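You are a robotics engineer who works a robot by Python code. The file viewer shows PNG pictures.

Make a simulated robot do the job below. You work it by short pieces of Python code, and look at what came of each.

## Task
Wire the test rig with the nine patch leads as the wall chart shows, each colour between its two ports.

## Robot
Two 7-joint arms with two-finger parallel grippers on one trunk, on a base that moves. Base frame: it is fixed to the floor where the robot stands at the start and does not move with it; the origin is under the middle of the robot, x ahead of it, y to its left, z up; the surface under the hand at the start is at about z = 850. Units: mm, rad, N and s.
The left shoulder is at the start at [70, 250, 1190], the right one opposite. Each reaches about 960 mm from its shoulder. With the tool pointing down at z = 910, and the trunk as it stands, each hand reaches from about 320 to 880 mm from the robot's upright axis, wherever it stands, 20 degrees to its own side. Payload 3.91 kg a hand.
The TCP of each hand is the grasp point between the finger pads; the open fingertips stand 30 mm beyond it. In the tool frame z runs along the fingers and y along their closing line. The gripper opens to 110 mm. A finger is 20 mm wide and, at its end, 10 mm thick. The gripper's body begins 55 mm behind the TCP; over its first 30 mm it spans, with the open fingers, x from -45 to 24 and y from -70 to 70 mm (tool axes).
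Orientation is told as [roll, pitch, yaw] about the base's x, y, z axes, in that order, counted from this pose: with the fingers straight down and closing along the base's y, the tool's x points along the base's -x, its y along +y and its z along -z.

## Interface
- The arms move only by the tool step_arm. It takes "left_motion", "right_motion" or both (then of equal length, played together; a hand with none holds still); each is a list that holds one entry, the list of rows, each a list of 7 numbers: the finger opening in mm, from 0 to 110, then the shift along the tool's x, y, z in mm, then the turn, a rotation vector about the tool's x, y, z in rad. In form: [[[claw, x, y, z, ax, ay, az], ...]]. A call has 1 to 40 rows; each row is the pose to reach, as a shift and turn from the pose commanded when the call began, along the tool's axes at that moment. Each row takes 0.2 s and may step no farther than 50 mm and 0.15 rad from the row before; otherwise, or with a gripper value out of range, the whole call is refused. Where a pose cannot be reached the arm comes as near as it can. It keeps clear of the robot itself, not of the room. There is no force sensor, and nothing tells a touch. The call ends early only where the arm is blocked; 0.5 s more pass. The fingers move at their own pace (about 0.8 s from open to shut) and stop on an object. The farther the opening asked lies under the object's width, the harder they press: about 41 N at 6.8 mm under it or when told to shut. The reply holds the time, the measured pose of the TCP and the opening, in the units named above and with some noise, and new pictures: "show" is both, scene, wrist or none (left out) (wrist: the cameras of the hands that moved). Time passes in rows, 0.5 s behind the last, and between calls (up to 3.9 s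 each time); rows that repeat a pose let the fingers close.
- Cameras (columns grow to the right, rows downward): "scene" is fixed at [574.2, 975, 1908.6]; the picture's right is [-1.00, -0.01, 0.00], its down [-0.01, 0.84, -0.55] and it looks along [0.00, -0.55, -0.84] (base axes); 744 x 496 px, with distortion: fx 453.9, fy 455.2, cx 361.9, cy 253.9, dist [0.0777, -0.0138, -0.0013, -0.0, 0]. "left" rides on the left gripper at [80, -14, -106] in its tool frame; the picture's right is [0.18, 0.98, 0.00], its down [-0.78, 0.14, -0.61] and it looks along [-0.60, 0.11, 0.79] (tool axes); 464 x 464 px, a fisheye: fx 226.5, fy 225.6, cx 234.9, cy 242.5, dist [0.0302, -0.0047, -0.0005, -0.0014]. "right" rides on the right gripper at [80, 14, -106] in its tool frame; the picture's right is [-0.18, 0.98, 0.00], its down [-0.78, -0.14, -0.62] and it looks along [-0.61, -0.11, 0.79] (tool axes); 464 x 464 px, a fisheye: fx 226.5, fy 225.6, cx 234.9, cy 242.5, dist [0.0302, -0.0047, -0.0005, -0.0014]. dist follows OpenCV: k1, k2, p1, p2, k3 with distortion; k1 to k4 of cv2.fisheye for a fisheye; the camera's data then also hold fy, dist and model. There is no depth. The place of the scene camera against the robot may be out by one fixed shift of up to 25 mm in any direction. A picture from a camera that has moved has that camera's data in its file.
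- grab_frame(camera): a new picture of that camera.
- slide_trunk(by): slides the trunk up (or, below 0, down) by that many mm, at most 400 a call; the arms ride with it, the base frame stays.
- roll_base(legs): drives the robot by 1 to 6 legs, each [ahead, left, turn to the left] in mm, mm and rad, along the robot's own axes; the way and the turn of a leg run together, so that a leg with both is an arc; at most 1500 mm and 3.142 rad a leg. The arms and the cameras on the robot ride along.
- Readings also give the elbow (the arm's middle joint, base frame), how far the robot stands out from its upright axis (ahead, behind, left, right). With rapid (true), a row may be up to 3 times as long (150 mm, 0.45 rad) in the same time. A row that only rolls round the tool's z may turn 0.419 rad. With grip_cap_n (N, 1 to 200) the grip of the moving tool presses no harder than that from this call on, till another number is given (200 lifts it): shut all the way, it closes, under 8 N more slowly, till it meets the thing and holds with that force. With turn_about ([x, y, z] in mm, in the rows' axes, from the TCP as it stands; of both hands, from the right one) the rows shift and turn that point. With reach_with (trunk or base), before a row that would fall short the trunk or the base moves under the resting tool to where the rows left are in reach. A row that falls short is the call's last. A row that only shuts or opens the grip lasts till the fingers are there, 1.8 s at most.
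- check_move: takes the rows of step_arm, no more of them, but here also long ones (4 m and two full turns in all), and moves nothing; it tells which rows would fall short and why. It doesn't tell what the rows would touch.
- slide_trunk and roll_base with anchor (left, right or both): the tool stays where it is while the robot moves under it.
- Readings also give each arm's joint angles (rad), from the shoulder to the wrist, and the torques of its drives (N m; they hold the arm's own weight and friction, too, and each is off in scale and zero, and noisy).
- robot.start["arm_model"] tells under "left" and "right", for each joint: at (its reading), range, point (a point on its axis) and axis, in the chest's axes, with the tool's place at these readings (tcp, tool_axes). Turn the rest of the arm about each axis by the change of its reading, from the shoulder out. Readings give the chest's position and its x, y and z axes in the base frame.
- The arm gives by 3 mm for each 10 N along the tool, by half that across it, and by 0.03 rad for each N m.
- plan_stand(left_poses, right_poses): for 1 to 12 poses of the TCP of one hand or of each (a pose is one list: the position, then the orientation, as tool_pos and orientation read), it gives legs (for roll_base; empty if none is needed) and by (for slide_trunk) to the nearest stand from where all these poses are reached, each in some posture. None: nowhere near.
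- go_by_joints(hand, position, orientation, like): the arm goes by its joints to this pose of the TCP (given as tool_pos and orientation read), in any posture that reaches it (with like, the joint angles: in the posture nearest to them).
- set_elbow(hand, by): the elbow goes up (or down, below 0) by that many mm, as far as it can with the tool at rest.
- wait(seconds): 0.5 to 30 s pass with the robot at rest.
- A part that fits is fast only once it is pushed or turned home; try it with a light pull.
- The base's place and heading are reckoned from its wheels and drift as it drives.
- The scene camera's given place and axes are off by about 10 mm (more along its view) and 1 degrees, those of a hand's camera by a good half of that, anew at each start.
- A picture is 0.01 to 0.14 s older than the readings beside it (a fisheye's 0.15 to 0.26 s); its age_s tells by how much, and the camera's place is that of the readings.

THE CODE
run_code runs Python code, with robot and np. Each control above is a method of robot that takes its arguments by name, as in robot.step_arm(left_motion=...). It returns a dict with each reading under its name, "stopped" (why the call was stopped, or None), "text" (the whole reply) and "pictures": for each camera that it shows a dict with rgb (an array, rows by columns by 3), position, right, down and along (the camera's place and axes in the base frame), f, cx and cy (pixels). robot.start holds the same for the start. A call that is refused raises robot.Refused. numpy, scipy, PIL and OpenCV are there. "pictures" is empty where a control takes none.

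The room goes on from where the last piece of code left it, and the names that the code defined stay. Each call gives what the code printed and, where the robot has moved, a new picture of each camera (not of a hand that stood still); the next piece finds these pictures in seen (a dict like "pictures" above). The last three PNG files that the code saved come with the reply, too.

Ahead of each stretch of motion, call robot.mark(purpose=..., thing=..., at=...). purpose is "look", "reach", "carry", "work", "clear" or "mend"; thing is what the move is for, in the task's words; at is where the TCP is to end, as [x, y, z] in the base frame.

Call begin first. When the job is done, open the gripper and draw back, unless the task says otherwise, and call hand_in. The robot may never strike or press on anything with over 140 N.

Request:
begin()

```text
The code runs in /workdir/runs/start0.
clock: 0.0
left_tool_pos: [431.8, 566.2, 1172.7]
left_orientation: [0.0, -0.001, 0.0]
left_gripper_width: 110.1
left_joint angles: [0.182, 1.822, 0.068, 1.813, 1.874, -1.749, 0.255]
left_joint torques: [8.04, 20.94, 9.61, -2.38, 0.0, 0.02, 0.23]
left_elbow: [71.3, 635.7, 1292.1]
right_tool_pos: [500.7, 1.7, 1199.4]
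right_orientation: [-0.004, 0.002, 0.002]
right_gripper_width: 110.0
right_joint angles: [1.955, 0.33, -1.503, 1.719, -1.182, 1.7, -1.714]
right_joint torques: [21.93, 3.24, 9.56, 0.17, -0.04, -0.08, 0.27]
right_elbow: [426.6, -359.0, 1333.9]
trunk travel left (down, up): [-625.0, 315.0]
robot x, y, heading: [2.3, 1.5, -0.006]
stands out: [546.0, 290.0, 713.0, 421.0]
chest position: [5.1, 3.4, 1188.4]
chest axes: [[1.0, 0.0, -0.0031], [0.0, 1.0, -0.0018], [0.0031, 0.0018, 1.0]]
at 0 s; pictures: scene, right, left
```

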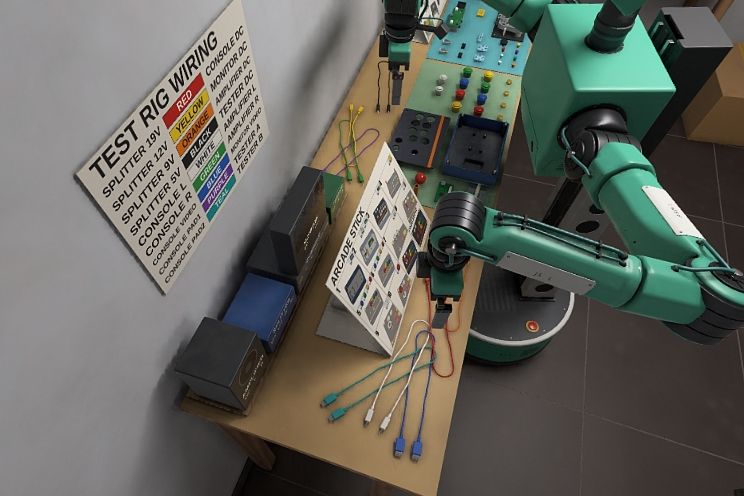

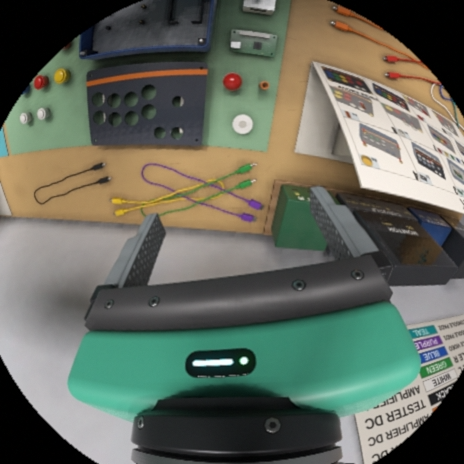

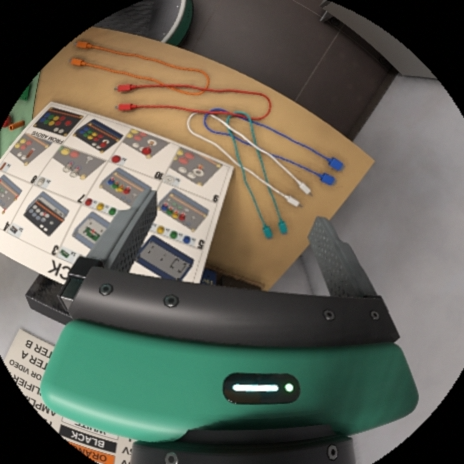

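```python
import numpy as np, cv2, json
from PIL import Image
print(robot.start.keys())
for k,v in robot.start.items():
    if k not in('pictures',): print(k, v)
P=robot.start['pictures']
for k,v in P.items():
    print(k,{a:(b if a!='rgb' else b.shape) for a,b in v.items()})
def save(img,name,scale=1,crop=None):
    if crop is not None:
        x0,y0,x1,y1=crop; img=img[y0:y1,x0:x1]
    im=Image.fromarray(img)
    if scale!=1: im=im.resize((int(im.width*scale),int(im.height*scale)),Image.LANCZOS)
    im.save(name)
save(P['scene']['rgb'],'a.png',4,(60,0,300,300))
save(P['scene']['rgb'],'b.png',4,(160,100,480,480))
save(P['scene']['rgb'],'c.png',2)
```

```text
dict_keys(['stopped', 'text', 'clock', 'left_tool_pos', 'left_orientation', 'left_gripper_width', 'left_joint angles', 'left_joint torques', 'left_elbow', 'right_tool_pos', 'right_orientation', 'right_gripper_width', 'right_joint angles', 'right_joint torques', 'right_elbow', 'trunk travel left (down, up)', 'robot x, y, heading', 'stands out', 'chest position', 'chest axes', 'pictures', 'arm_model'])
stopped None
text clock: 0.0
left_tool_pos: [431.8, 566.2, 1172.7]
left_orientation: [0.0, -0.001, 0.0]
left_gripper_width: 110.1
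left_joint angles: [0.182, 1.822, 0.068, 1.813, 1.874, -1.749, 0.255]
left_joint torques: [8.04, 20.94, 9.61, -2.38, 0.0, 0.02, 0.23]
left_elbow: [71.3, 635.7, 1292.1]
right_tool_pos: [500.7, 1.7, 1199.4]
right_orientation: [-0.004, 0.002, 0.002]
right_gripper_width: 110.0
right_joint angles: [1.955, 0.33, -1.503, 1.719, -1.182, 1.7, -1.714]
right_joint torques: [21.93, 3.24, 9.56, 0.17, -0.04, -0.08, 0.27]
right_elbow: [426.6, -359.0, 1333.9]
trunk travel left (down, up): [-625.0, 315.0]
robot x, y, heading: [2.3, 1.5, -0.006]
stands out: [546.0, 290.0, 713.0, 421.0]
chest position: [5.1, 3.4, 1188.4]
chest axes: [[1.0, 0.0, -0.0031], [0.0, 1.0, -0.0018], [0.0031, 0.0018, 1.0]]
clock 0.0
left_tool_pos [431.8, 566.2, 1172.7]
left_orientation [0.0, -0.001, 0.0]
left_gripper_width 110.1
left_joint angles [0.182, 1.822, 0.068, 1.813, 1.874, -1.749, 0.255]
left_joint torques [8.04, 20.94, 9.61, -2.38, 0.0, 0.02, 0.23]
left_elbow [71.3, 635.7, 1292.1]
right_tool_pos [500.7, 1.7, 1199.4]
right_orientation [-0.004, 0.002, 0.002]
right_gripper_width 110.0
right_joint angles [1.955, 0.33, -1.503, 1.719, -1.182, 1.7, -1.714]
right_joint torques [21.93, 3.24, 9.56, 0.17, -0.04, -0.08, 0.27]
right_elbow [426.6, -359.0, 1333.9]
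trunk travel left (down, up) [-625.0, 315.0]
robot x, y, heading [2.3, 1.5, -0.006]
stands out [546.0, 290.0, 713.0, 421.0]
chest position [5.1, 3.4, 1188.4]
chest axes [[1.0, 0.0, -0.0031], [0.0, 1.0, -0.0018], [0.0031, 0.0018, 1.0]]
arm_model {'left': {'at': [0.18099, 1.82212, 0.06842, 1.8134, 1.87501, -1.74847, 0.25569], 'range': [[-1.15192, 2.96706], [-0.40143, 2.56563], [-2.56563, 2.56563], [0.03491, 2.51327], [-2.86234, 2.86234], [-2.00713, 2.00713], [-3.00197, 3.00197]], 'point': [[66.3, 172.3, 0.8], [66.3, 247.9, 1.0], [60.8, 364.1, 30.5], [67.5, 634.8, 104.4], [183.9, 624.0, 131.9], [423.2, 561.2, 177.5], [423.5, 561.4, 122.5]], 'axis': [[0.0, -1.0, -0.0018], [0.9831, -0.0003, 0.183], [0.0455, -0.9681, -0.2463], [0.2441, 0.2498, -0.937], [-0.9513, 0.2494, -0.1813], [-0.2529, -0.9675, -0.0042], [-0.0055, -0.0029, 1.0]], 'slides': [False, False, False, False, False, False, False], 'tcp': [424.2, 561.8, -12.5], 'tool_axes': [[-1.0, 0.0001, -0.0055], [0.0001, 1.0, 0.0029], [0.0055, 0.0029, -1.0]]}, 'right': {'at': [1.95477, 0.32952, -1.50325, 1.71915, -1.18194, 1.69943, -1.71409], 'range': [[-1.15192, 2.96706], [-0.40143, 2.56563], [-2.56563, 2.56563], [0.03491, 2.51327], [-2.86234, 2.86234], [-2.00713, 2.00713], [-3.00197, 3.00197]], 'point': [[66.3, -176.5, 0.2], [66.3, -252.1, 0.1], [171.4, -291.0, 42.9], [422.2, -362.9, 146.5], [457.1, -250.4, 169.6], [492.5, -3.5, 202.7], [492.8, -3.4, 147.7]], 'axis': [[0.0, -1.0, -0.0018], [0.3775, 0.0016, -0.926], [0.8762, -0.3243, 0.3567], [-0.3969, -0.0656, 0.9155], [0.1409, 0.9813, 0.1314], [-0.9897, 0.1428, -0.0048], [0.0052, 0.0025, -1.0]], 'slides': [False, False, False, False, False, False, False], 'tcp': [493.5, -3.0, 12.7], 'tool_axes': [[-1.0, 0.0, -0.0052], [0.0, 1.0, 0.0025], [0.0052, 0.0025, -1.0]]}}
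scene {'position': array([ 574.2,  975. , 1908.6]), 'right': array([-1.    , -0.0079,  0.    ]), 'down': array([-0.0066,  0.8379, -0.5458]), 'along': array([ 0.0043, -0.5458, -0.8379]), 'f': 453.9, 'cx': 361.9, 'cy': 253.9, 'fy': 455.2, 'dist': array([ 0.0777, -0.0138, -0.0013, -0.    ,  0.    ]), 'model': 'radial', 'age_s': 0.047, 'rgb': (496, 744, 3)}
right {'position': array([ 419.7,   15.6, 1305.2]), 'right': array([ 1.778e-01,  9.841e-01, -6.000e-04]), 'down': array([ 0.7767, -0.1399,  0.6142]), 'along': array([ 0.6043, -0.1097, -0.7892]), 'f': 226.5, 'cx': 234.9, 'cy': 242.5, 'fy': 225.6, 'dist': array([ 0.0302, -0.0047, -0.0005, -0.0014]), 'model': 'fisheye', 'age_s': 0.223, 'rgb': (464, 464, 3)}
left {'position': array([ 352.1,  553.4, 1277.3]), 'right': array([-0.178 ,  0.984 , -0.0011]), 'down': array([0.7763, 0.1411, 0.6144]), 'along': array([ 0.6048,  0.1085, -0.7889]), 'f': 226.5, 'cx': 234.9, 'cy': 242.5, 'fy': 225.6, 'dist': array([ 0.0302, -0.0047, -0.0005, -0.0014]), 'model': 'fisheye', 'age_s': 0.22, 'rgb': (464, 464, 3)}
at 0 s; pictures: a.png, b.png, c.png
```

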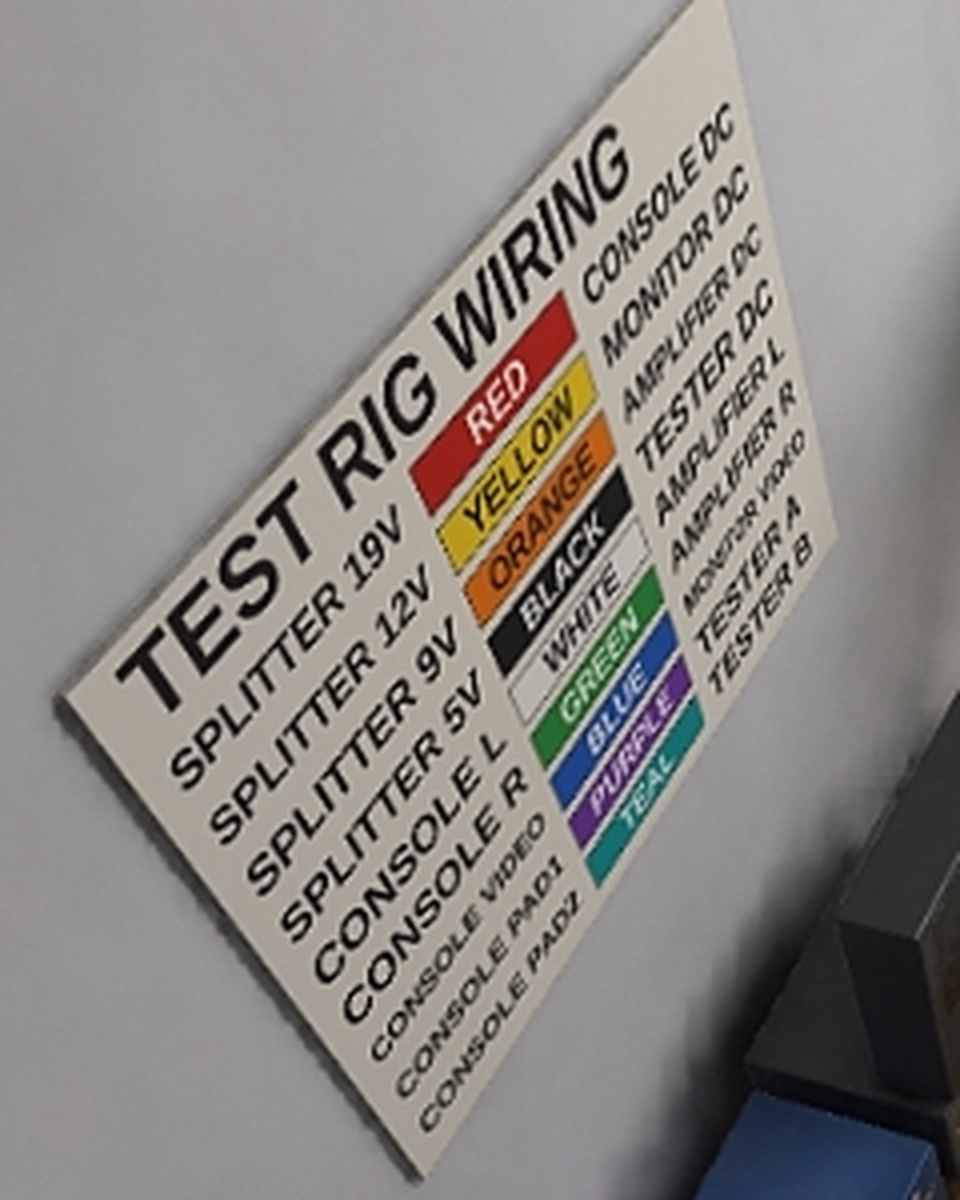

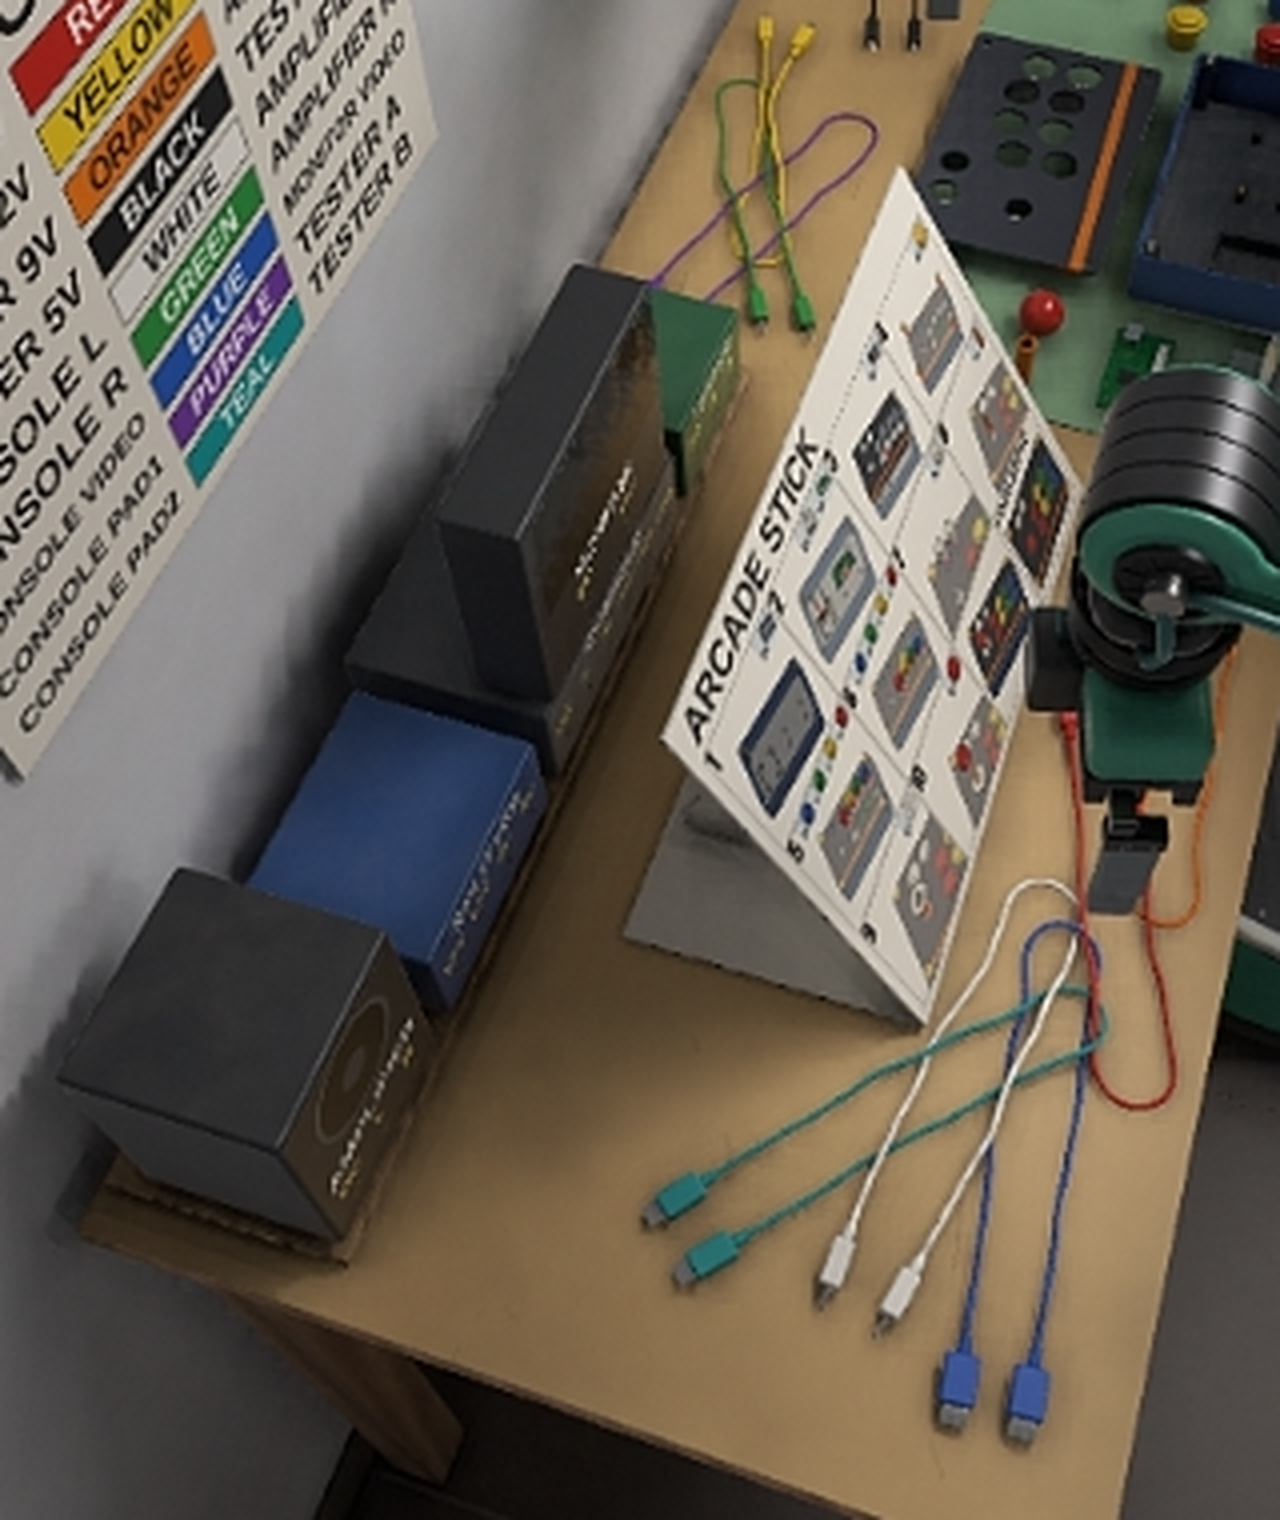

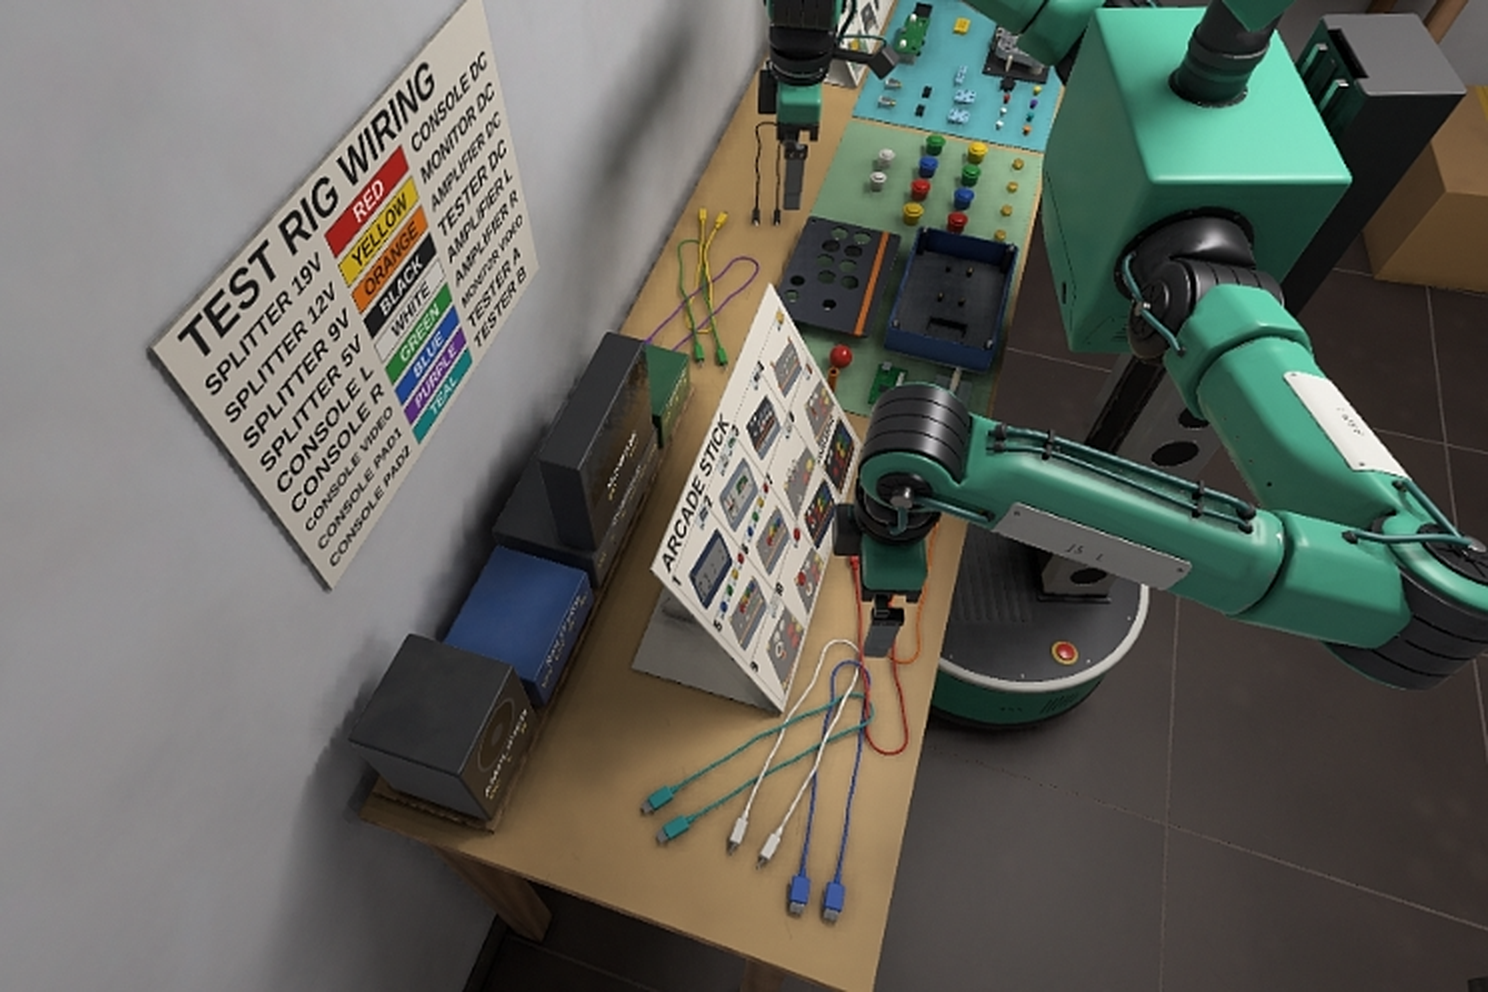

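```python
lib = r'''
import numpy as np, cv2, json, pickle
from PIL import Image, ImageDraw
from scipy.spatial.transform import Rotation as Rot, Slerp
def save(img,name,scale=1,crop=None):
    if crop is not None:
        x0,y0,x1,y1=crop; img=img[y0:y1,x0:x1]
    im=Image.fromarray(img)
    if scale!=1: im=im.resize((int(im.width*scale),int(im.height*scale)),Image.LANCZOS)
    im.save(name)
def camR(c):
    R=np.array([c['right'],c['down'],c['along']],float).T
    u,s,vt=np.linalg.svd(R); return u@vt
def proj_c(c,Q):
    Q=np.atleast_2d(Q); d=c['dist']
    if c['model']=='fisheye':
        r=np.hypot(Q[:,0],Q[:,1])+1e-12; th=np.arctan2(r,Q[:,2])
        td=th*(1+d[0]*th**2+d[1]*th**4+d[2]*th**6+d[3]*th**8)
        x=Q[:,0]/r*td; y=Q[:,1]/r*td
    else:
        a=Q[:,0]/Q[:,2]; b=Q[:,1]/Q[:,2]; r2=a*a+b*b
        k=1+d[0]*r2+d[1]*r2**2+d[4]*r2**3
        x=a*k+2*d[2]*a*b+d[3]*(r2+2*a*a); y=b*k+d[2]*(r2+2*b*b)+2*d[3]*a*b
    return np.stack([c['f']*x+c['cx'],c['fy']*y+c['cy']],1)
def proj(c,X):
    X=np.atleast_2d(np.array(X,float))
    return proj_c(c,(X-c['position'])@camR(c))
def ray_c(c,uv):
    uv=np.atleast_2d(np.array(uv,float)); d=c['dist']
    x=(uv[:,0]-c['cx'])/c['f']; y=(uv[:,1]-c['cy'])/c['fy']
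    if c['model']=='fisheye':
        td=np.hypot(x,y)+1e-12; th=td.copy()
        for i in range(15): th=td/(1+d[0]*th**2+d[1]*th**4+d[2]*th**6+d[3]*th**8)
        return np.stack([x/td*np.sin(th),y/td*np.sin(th),np.cos(th)],1)
    K=np.array([[c['f'],0,c['cx']],[0,c['fy'],c['cy']],[0,0,1.]])
    p=cv2.undistortPoints(uv.reshape(-1,1,2),K,np.array(d)).reshape(-1,2)
    v=np.c_[p,np.ones(len(p))]; return v/np.linalg.norm(v,axis=1)[:,None]
def ray(c,uv): return ray_c(c,uv)@camR(c).T
def hit(c,uv,val,ax=2):
    r=ray(c,uv); t=(val-c['position'][ax])/r[:,ax]; return c['position']+r*t[:,None]
def tri(obs):
    A=np.zeros((3,3)); b=np.zeros(3)
    for c,uv in obs:
        r=ray(c,uv)[0]; M=np.eye(3)-np.outer(r,r); A+=M; b+=M@c['position']
    X=np.linalg.solve(A,b)
    return X,[np.round(proj(c,X)[0]-np.array(uv),1) for c,uv in obs]
def plane_img(c,O,U,V,nu,nv):
    uu,vv=np.meshgrid(np.arange(nu),np.arange(nv))
    X=np.array(O,float)+uu.reshape(-1,1)*np.array(U,float)+vv.reshape(-1,1)*np.array(V,float)
    p=proj(c,X).astype(np.float32)
    return cv2.remap(c['rgb'],p[:,0].reshape(nv,nu),p[:,1].reshape(nv,nu),cv2.INTER_CUBIC)
def grid(img,u0,du,v0,dv,step,col=(0,255,255),full=False):
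    img=np.ascontiguousarray(img); H,W=img.shape[:2]
    us=sorted([u0,u0+du*W]); vs=sorted([v0,v0+dv*H])
    U=np.arange(np.ceil(us[0]/step)*step,us[1],step); V=np.arange(np.ceil(vs[0]/step)*step,vs[1],step)
    for u in U:
        x=int(round((u-u0)/du)); cv2.line(img,(x,0),(x,H if full else 8),col,1); cv2.putText(img,'%g'%u,(x+2,18),0,0.4,col,1)
    for v in V:
        y=int(round((v-v0)/dv)); cv2.line(img,(0,y),(W if full else 8,y),col,1); cv2.putText(img,'%g'%v,(2,y-2),0,0.4,col,1)
    if not full:
        for u in U:
            for v in V:
                x=int(round((u-u0)/du)); y=int(round((v-v0)/dv)); cv2.circle(img,(x,y),1,col,-1)
    return img
def top(c,xr,yr,z,s=2,step=50):
    # picture: right = -y, down = -x
    img=plane_img(c,[xr[1],yr[1],z],[0,-1/s,0],[-1/s,0,0],int((yr[1]-yr[0])*s),int((xr[1]-xr[0])*s))
    return grid(img,yr[1],-1/s,xr[1],-1/s,step) if step else img
def front(c,yr,zr,x,s=2,step=50):
    img=plane_img(c,[x,yr[1],zr[1]],[0,-1/s,0],[0,0,-1/s],int((yr[1]-yr[0])*s),int((zr[1]-zr[0])*s))
    return grid(img,yr[1],-1/s,zr[1],-1/s,step) if step else img
def zoom(c,crop,s=6,step=10):
    x0,y0,x1,y1=crop
    M=np.array([[s,0,-x0*s],[0,s,-y0*s]],float)
    img=cv2.warpAffine(c['rgb'] if isinstance(c,dict) else c,M,(int((x1-x0)*s),int((y1-y0)*s)),flags=cv2.INTER_CUBIC)
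    return grid(img,x0,1/s,y0,1/s,step) if step else img
'''
open('lib.py','w').write(lib); exec(lib)
P0=robot.start['pictures']
save(zoom(P0['right'],(0,0,464,464),3,50),'a.png')
save(zoom(P0['left'],(0,0,464,464),3,50),'b.png')
save(top(P0['scene'],(200,1050),(-600,1000),850,1,100),'c.png')
```

```text
at 0 s; pictures: a.png, b.png, c.png
```

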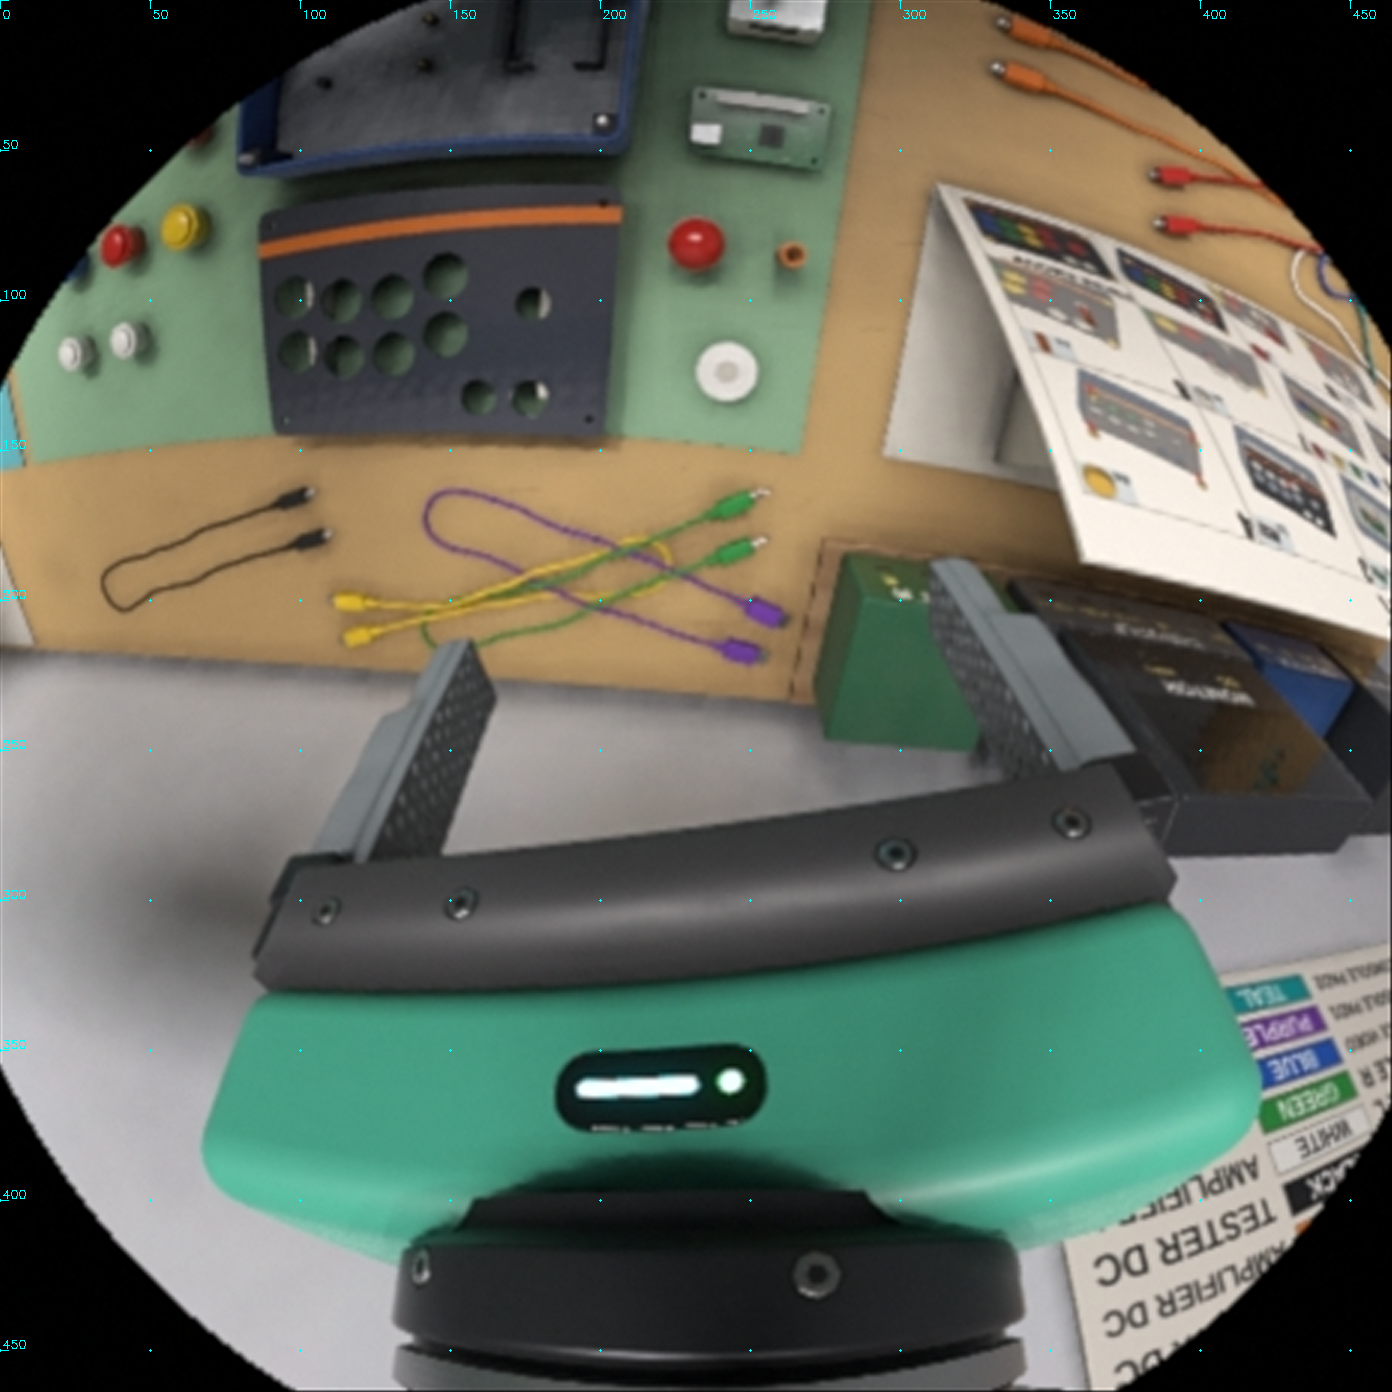

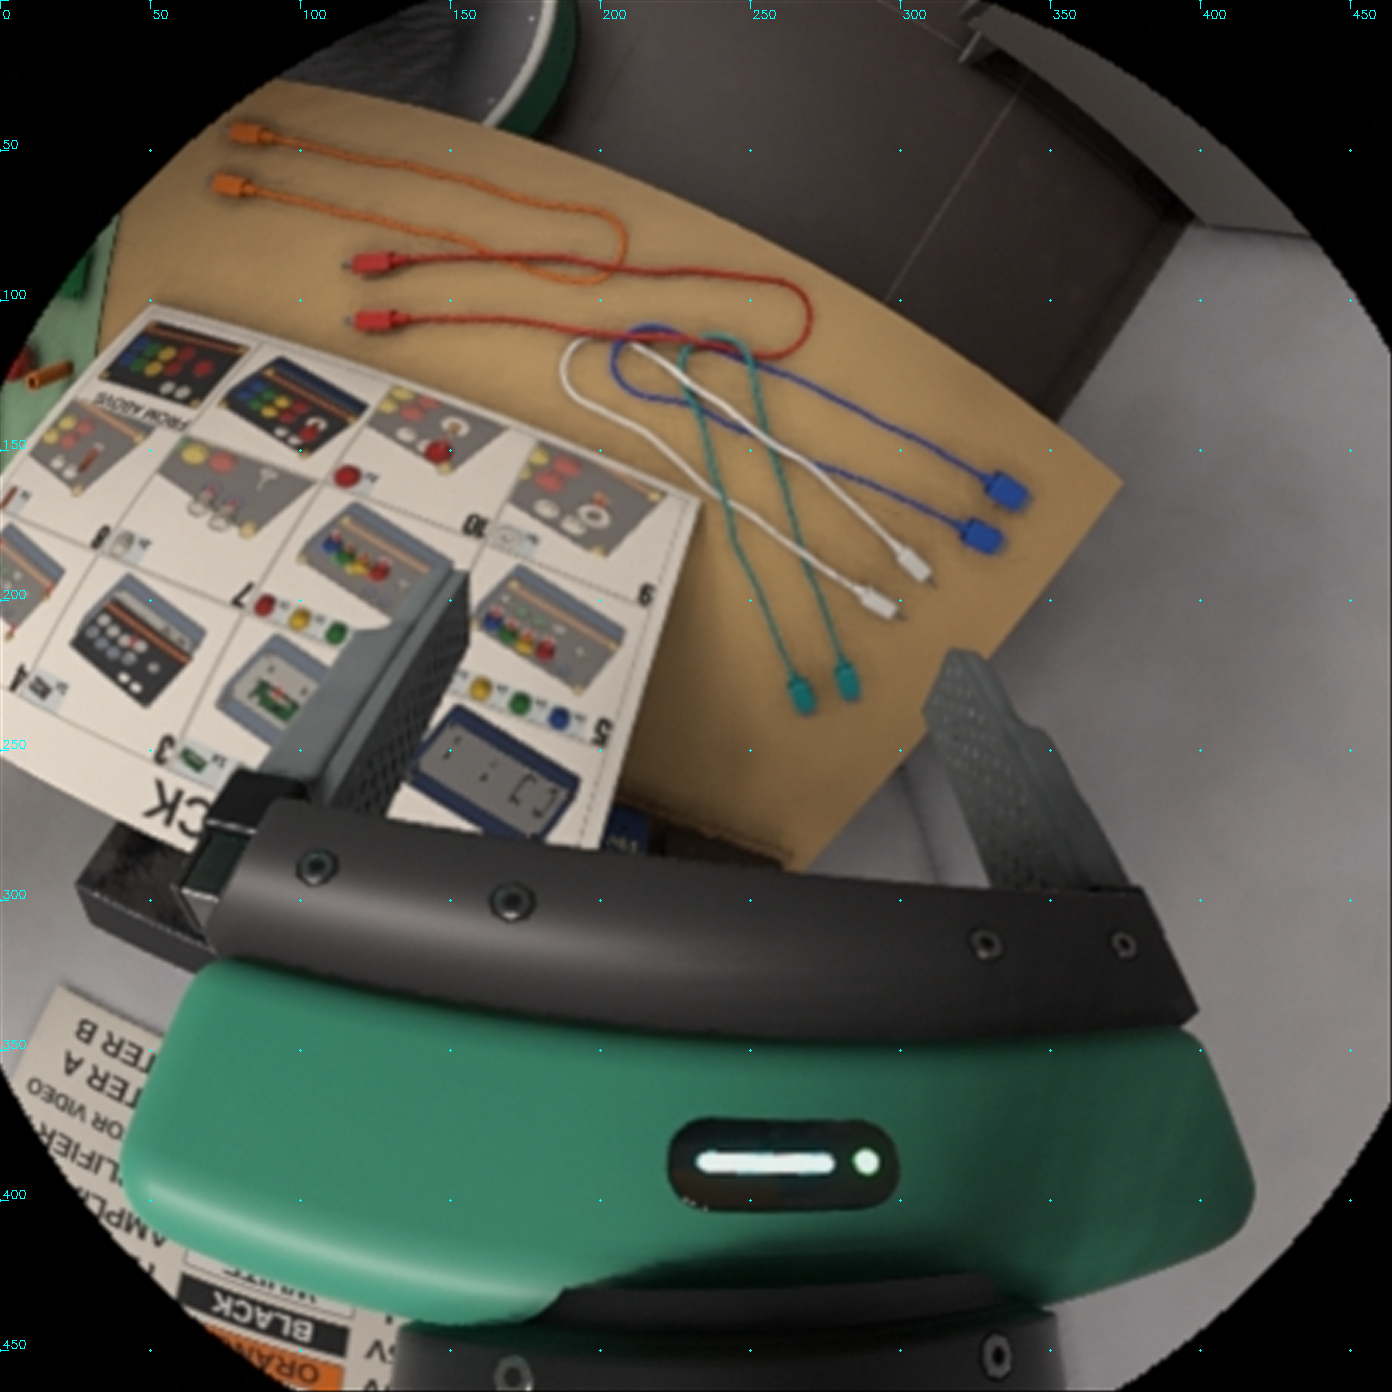

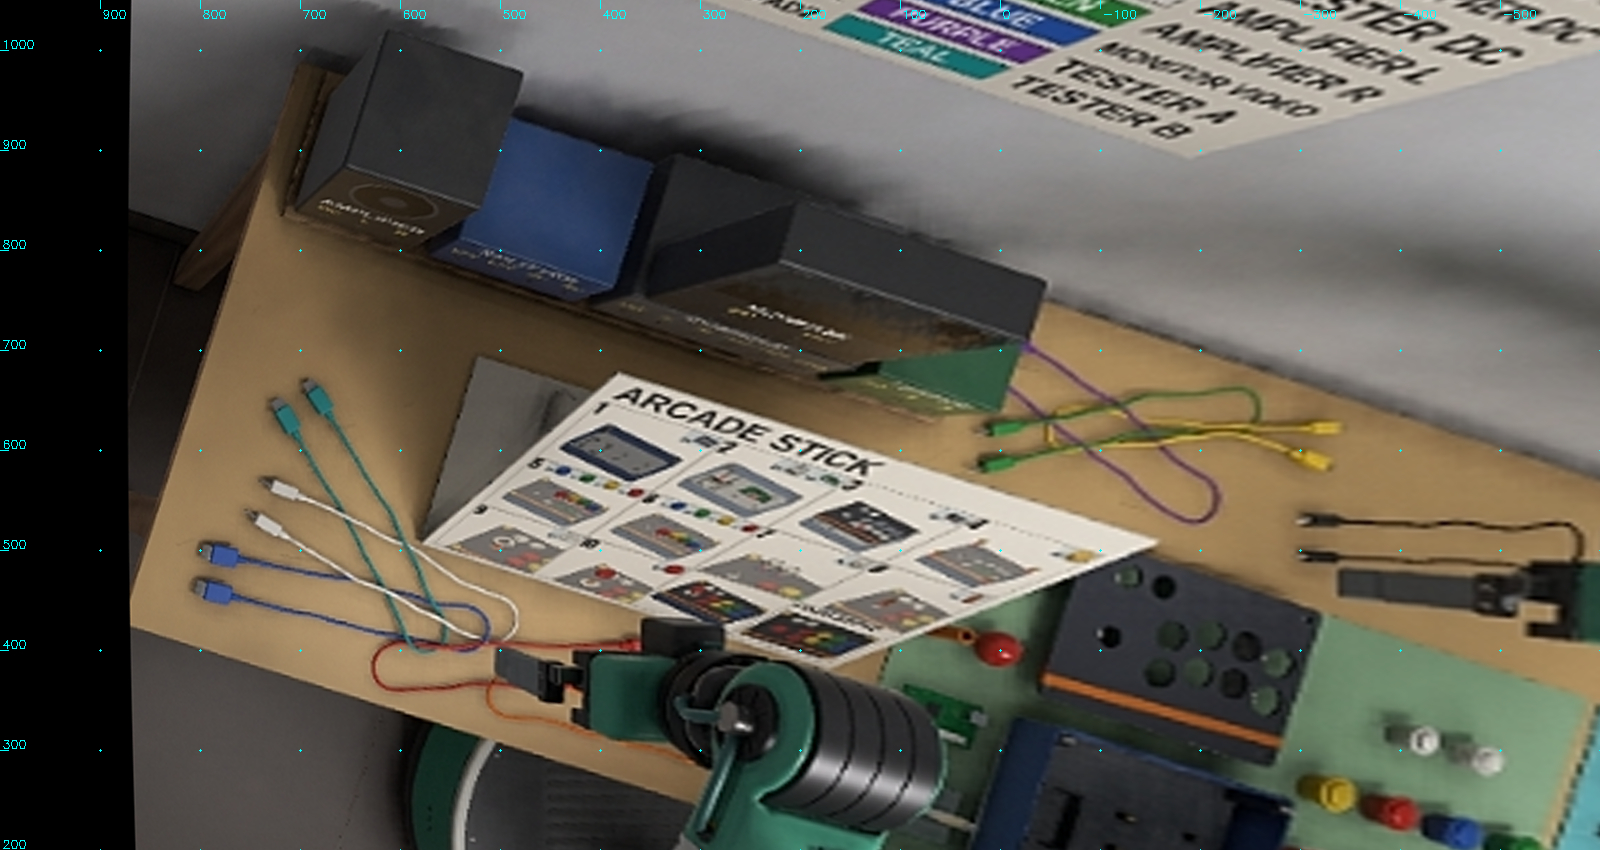

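```python
def grab(cam,n=1):
    acc=None
    for i in range(n):
        r=robot.grab_frame(camera=cam); c=r['pictures'][cam]
        a=c['rgb'].astype(np.float32); acc=a if acc is None else acc+a
        if i==0: pos=[];rs=[]
        pos.append(c['position']); rs.append([c['right'],c['down'],c['along']])
    c=dict(c); c['rgb']=np.clip(acc/n+.5,0,255).astype(np.uint8)
    c['position']=np.mean(pos,0); m=np.mean(rs,0); c['right'],c['down'],c['along']=m
    c['pos_sd']=np.std(pos,0)
    return c,r
S0,r=grab('scene',4); print(r['text'], r.keys())
L0,r=grab('left',4); print(r['text'],L0['pos_sd'])
R0,r=grab('right',4); print(R0['pos_sd'])
save(top(L0,(200,1050),(-100,1000),850,1.4,100),'a.png')
save(top(R0,(200,1050),(-600,600),850,1.3,100),'b.png')
```

```text
taken dict_keys(['stopped', 'text', 'taken', 'pictures'])
taken [0. 0. 0.]
[0. 0. 0.]
at 0 s; pictures: a.png, b.png
```

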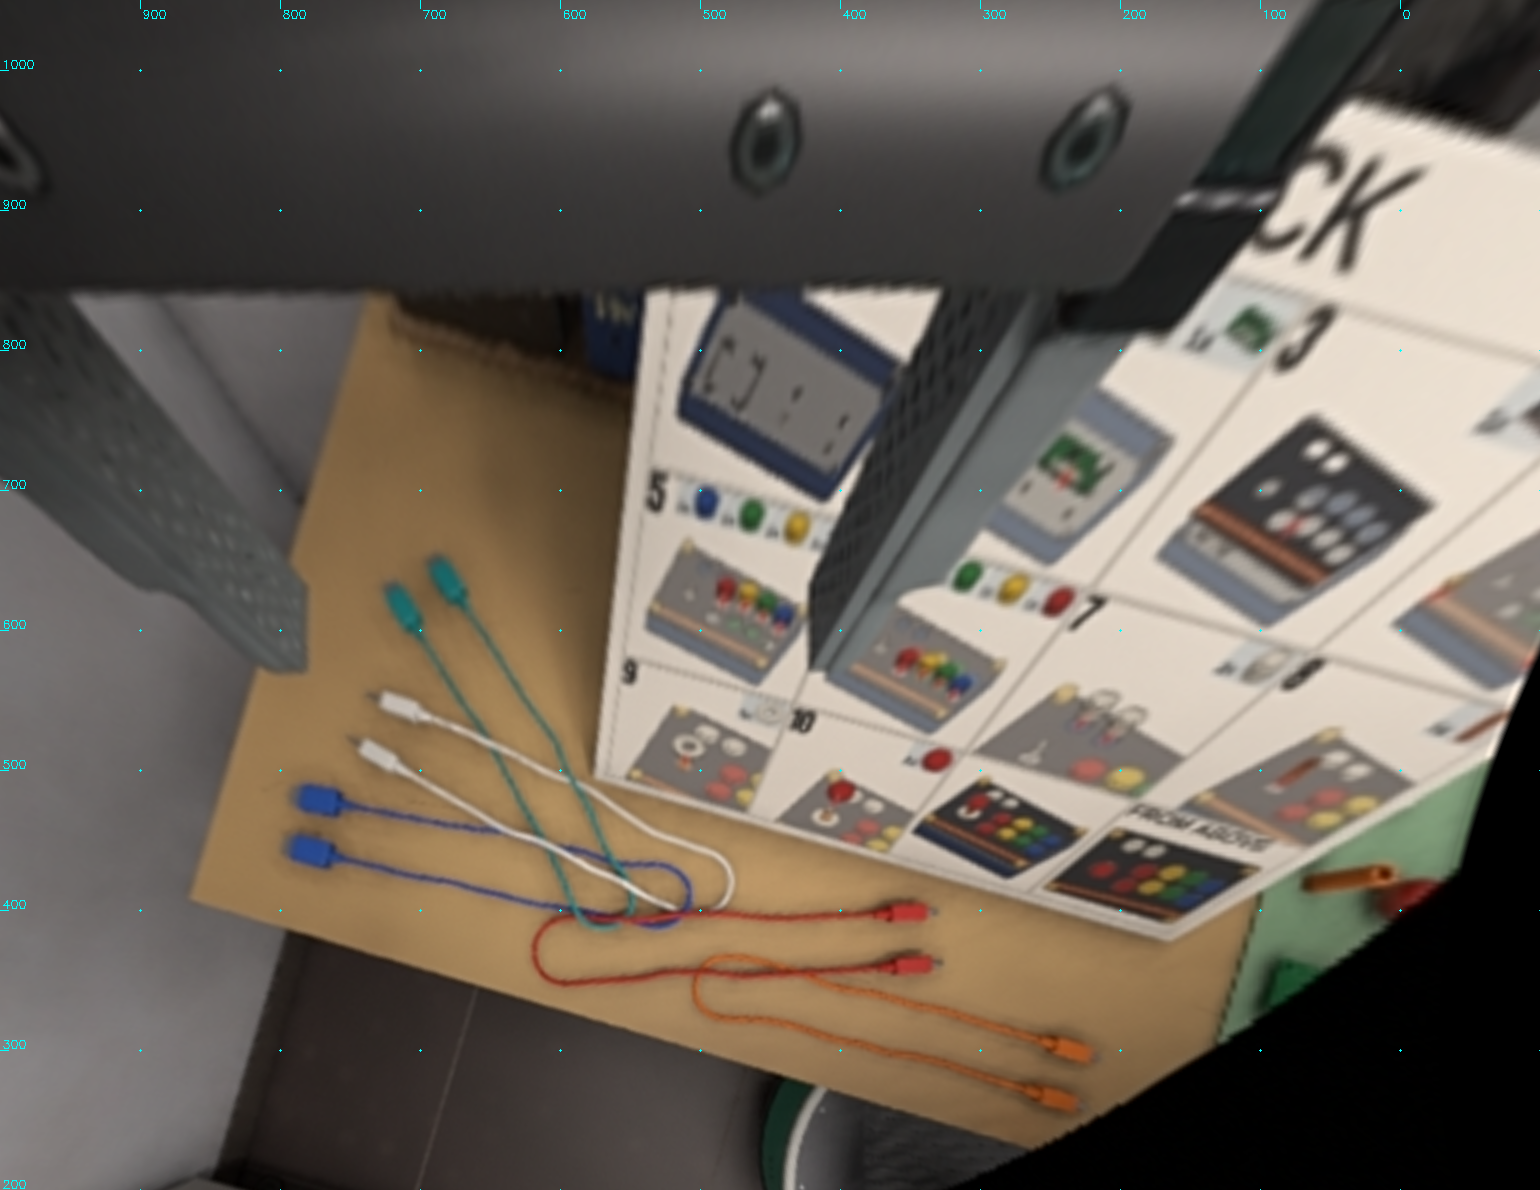

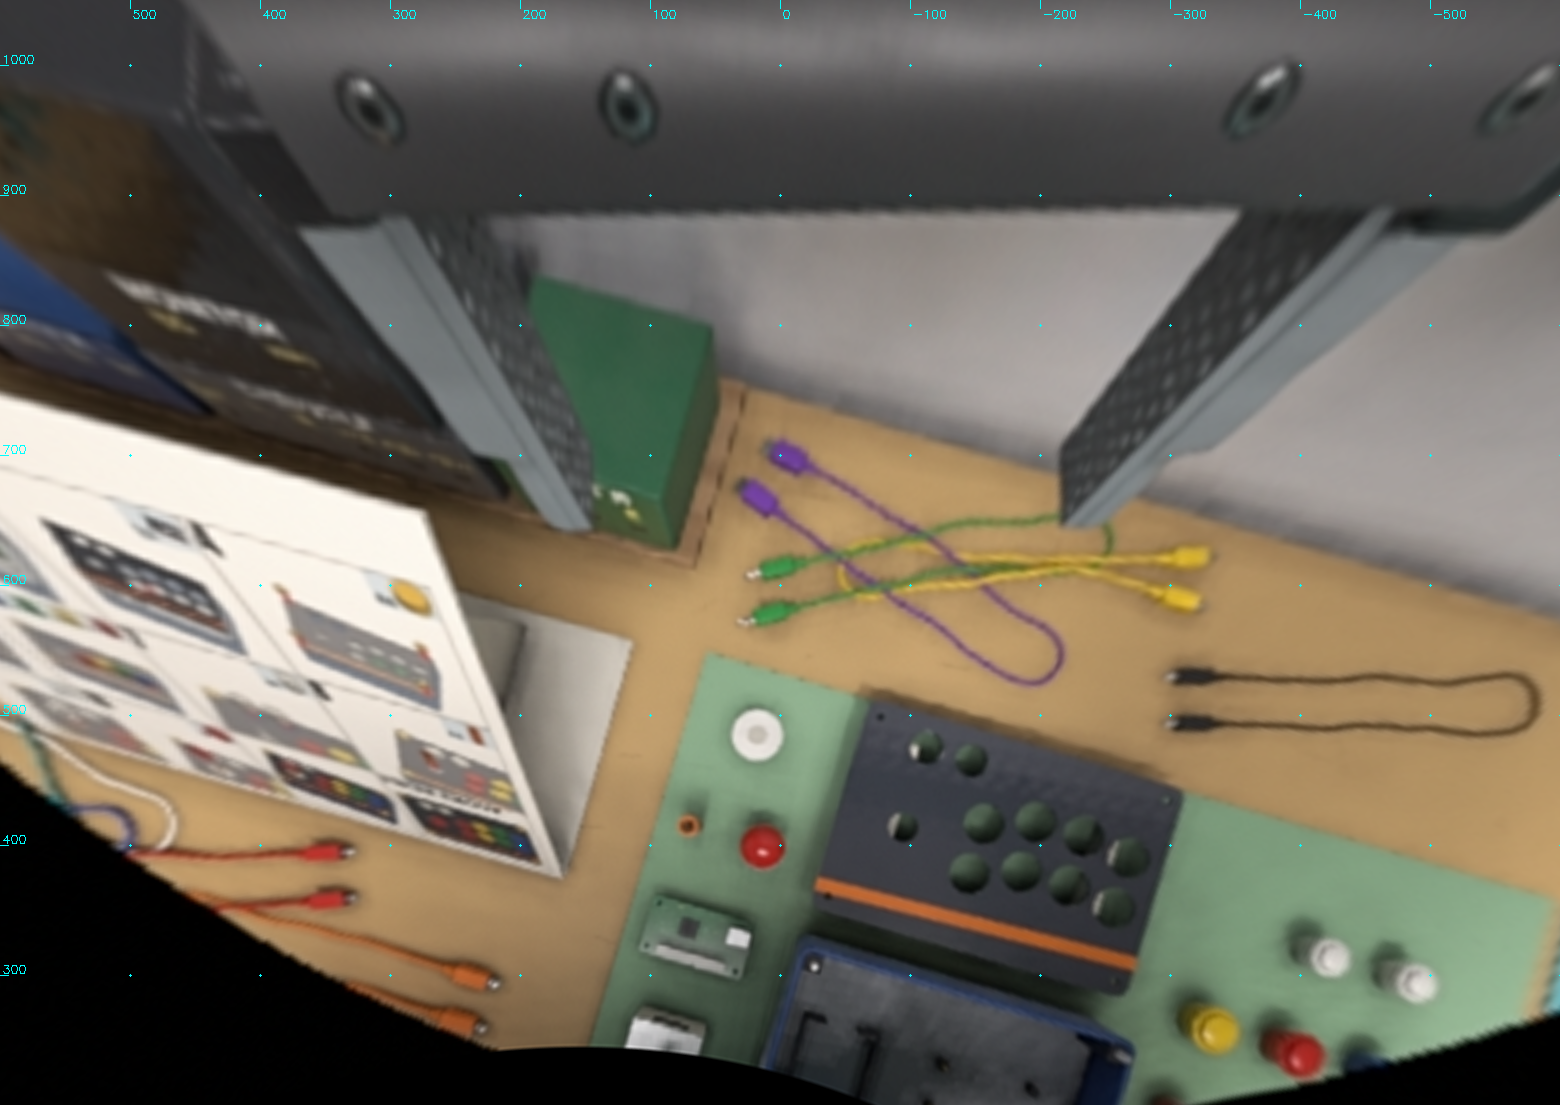

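```python
print(np.abs(S0['rgb'].astype(int)-P0['scene']['rgb']).mean())
save(zoom(S0,(165,300,325,430),9,10),'a.png')
save(zoom(S0,(230,130,400,330),7,10),'b.png')
save(zoom(R0,(260,150,464,300),7,10),'c.png')
```

```text
0.6465243453000347
at 0 s; pictures: a.png, b.png, c.png
```

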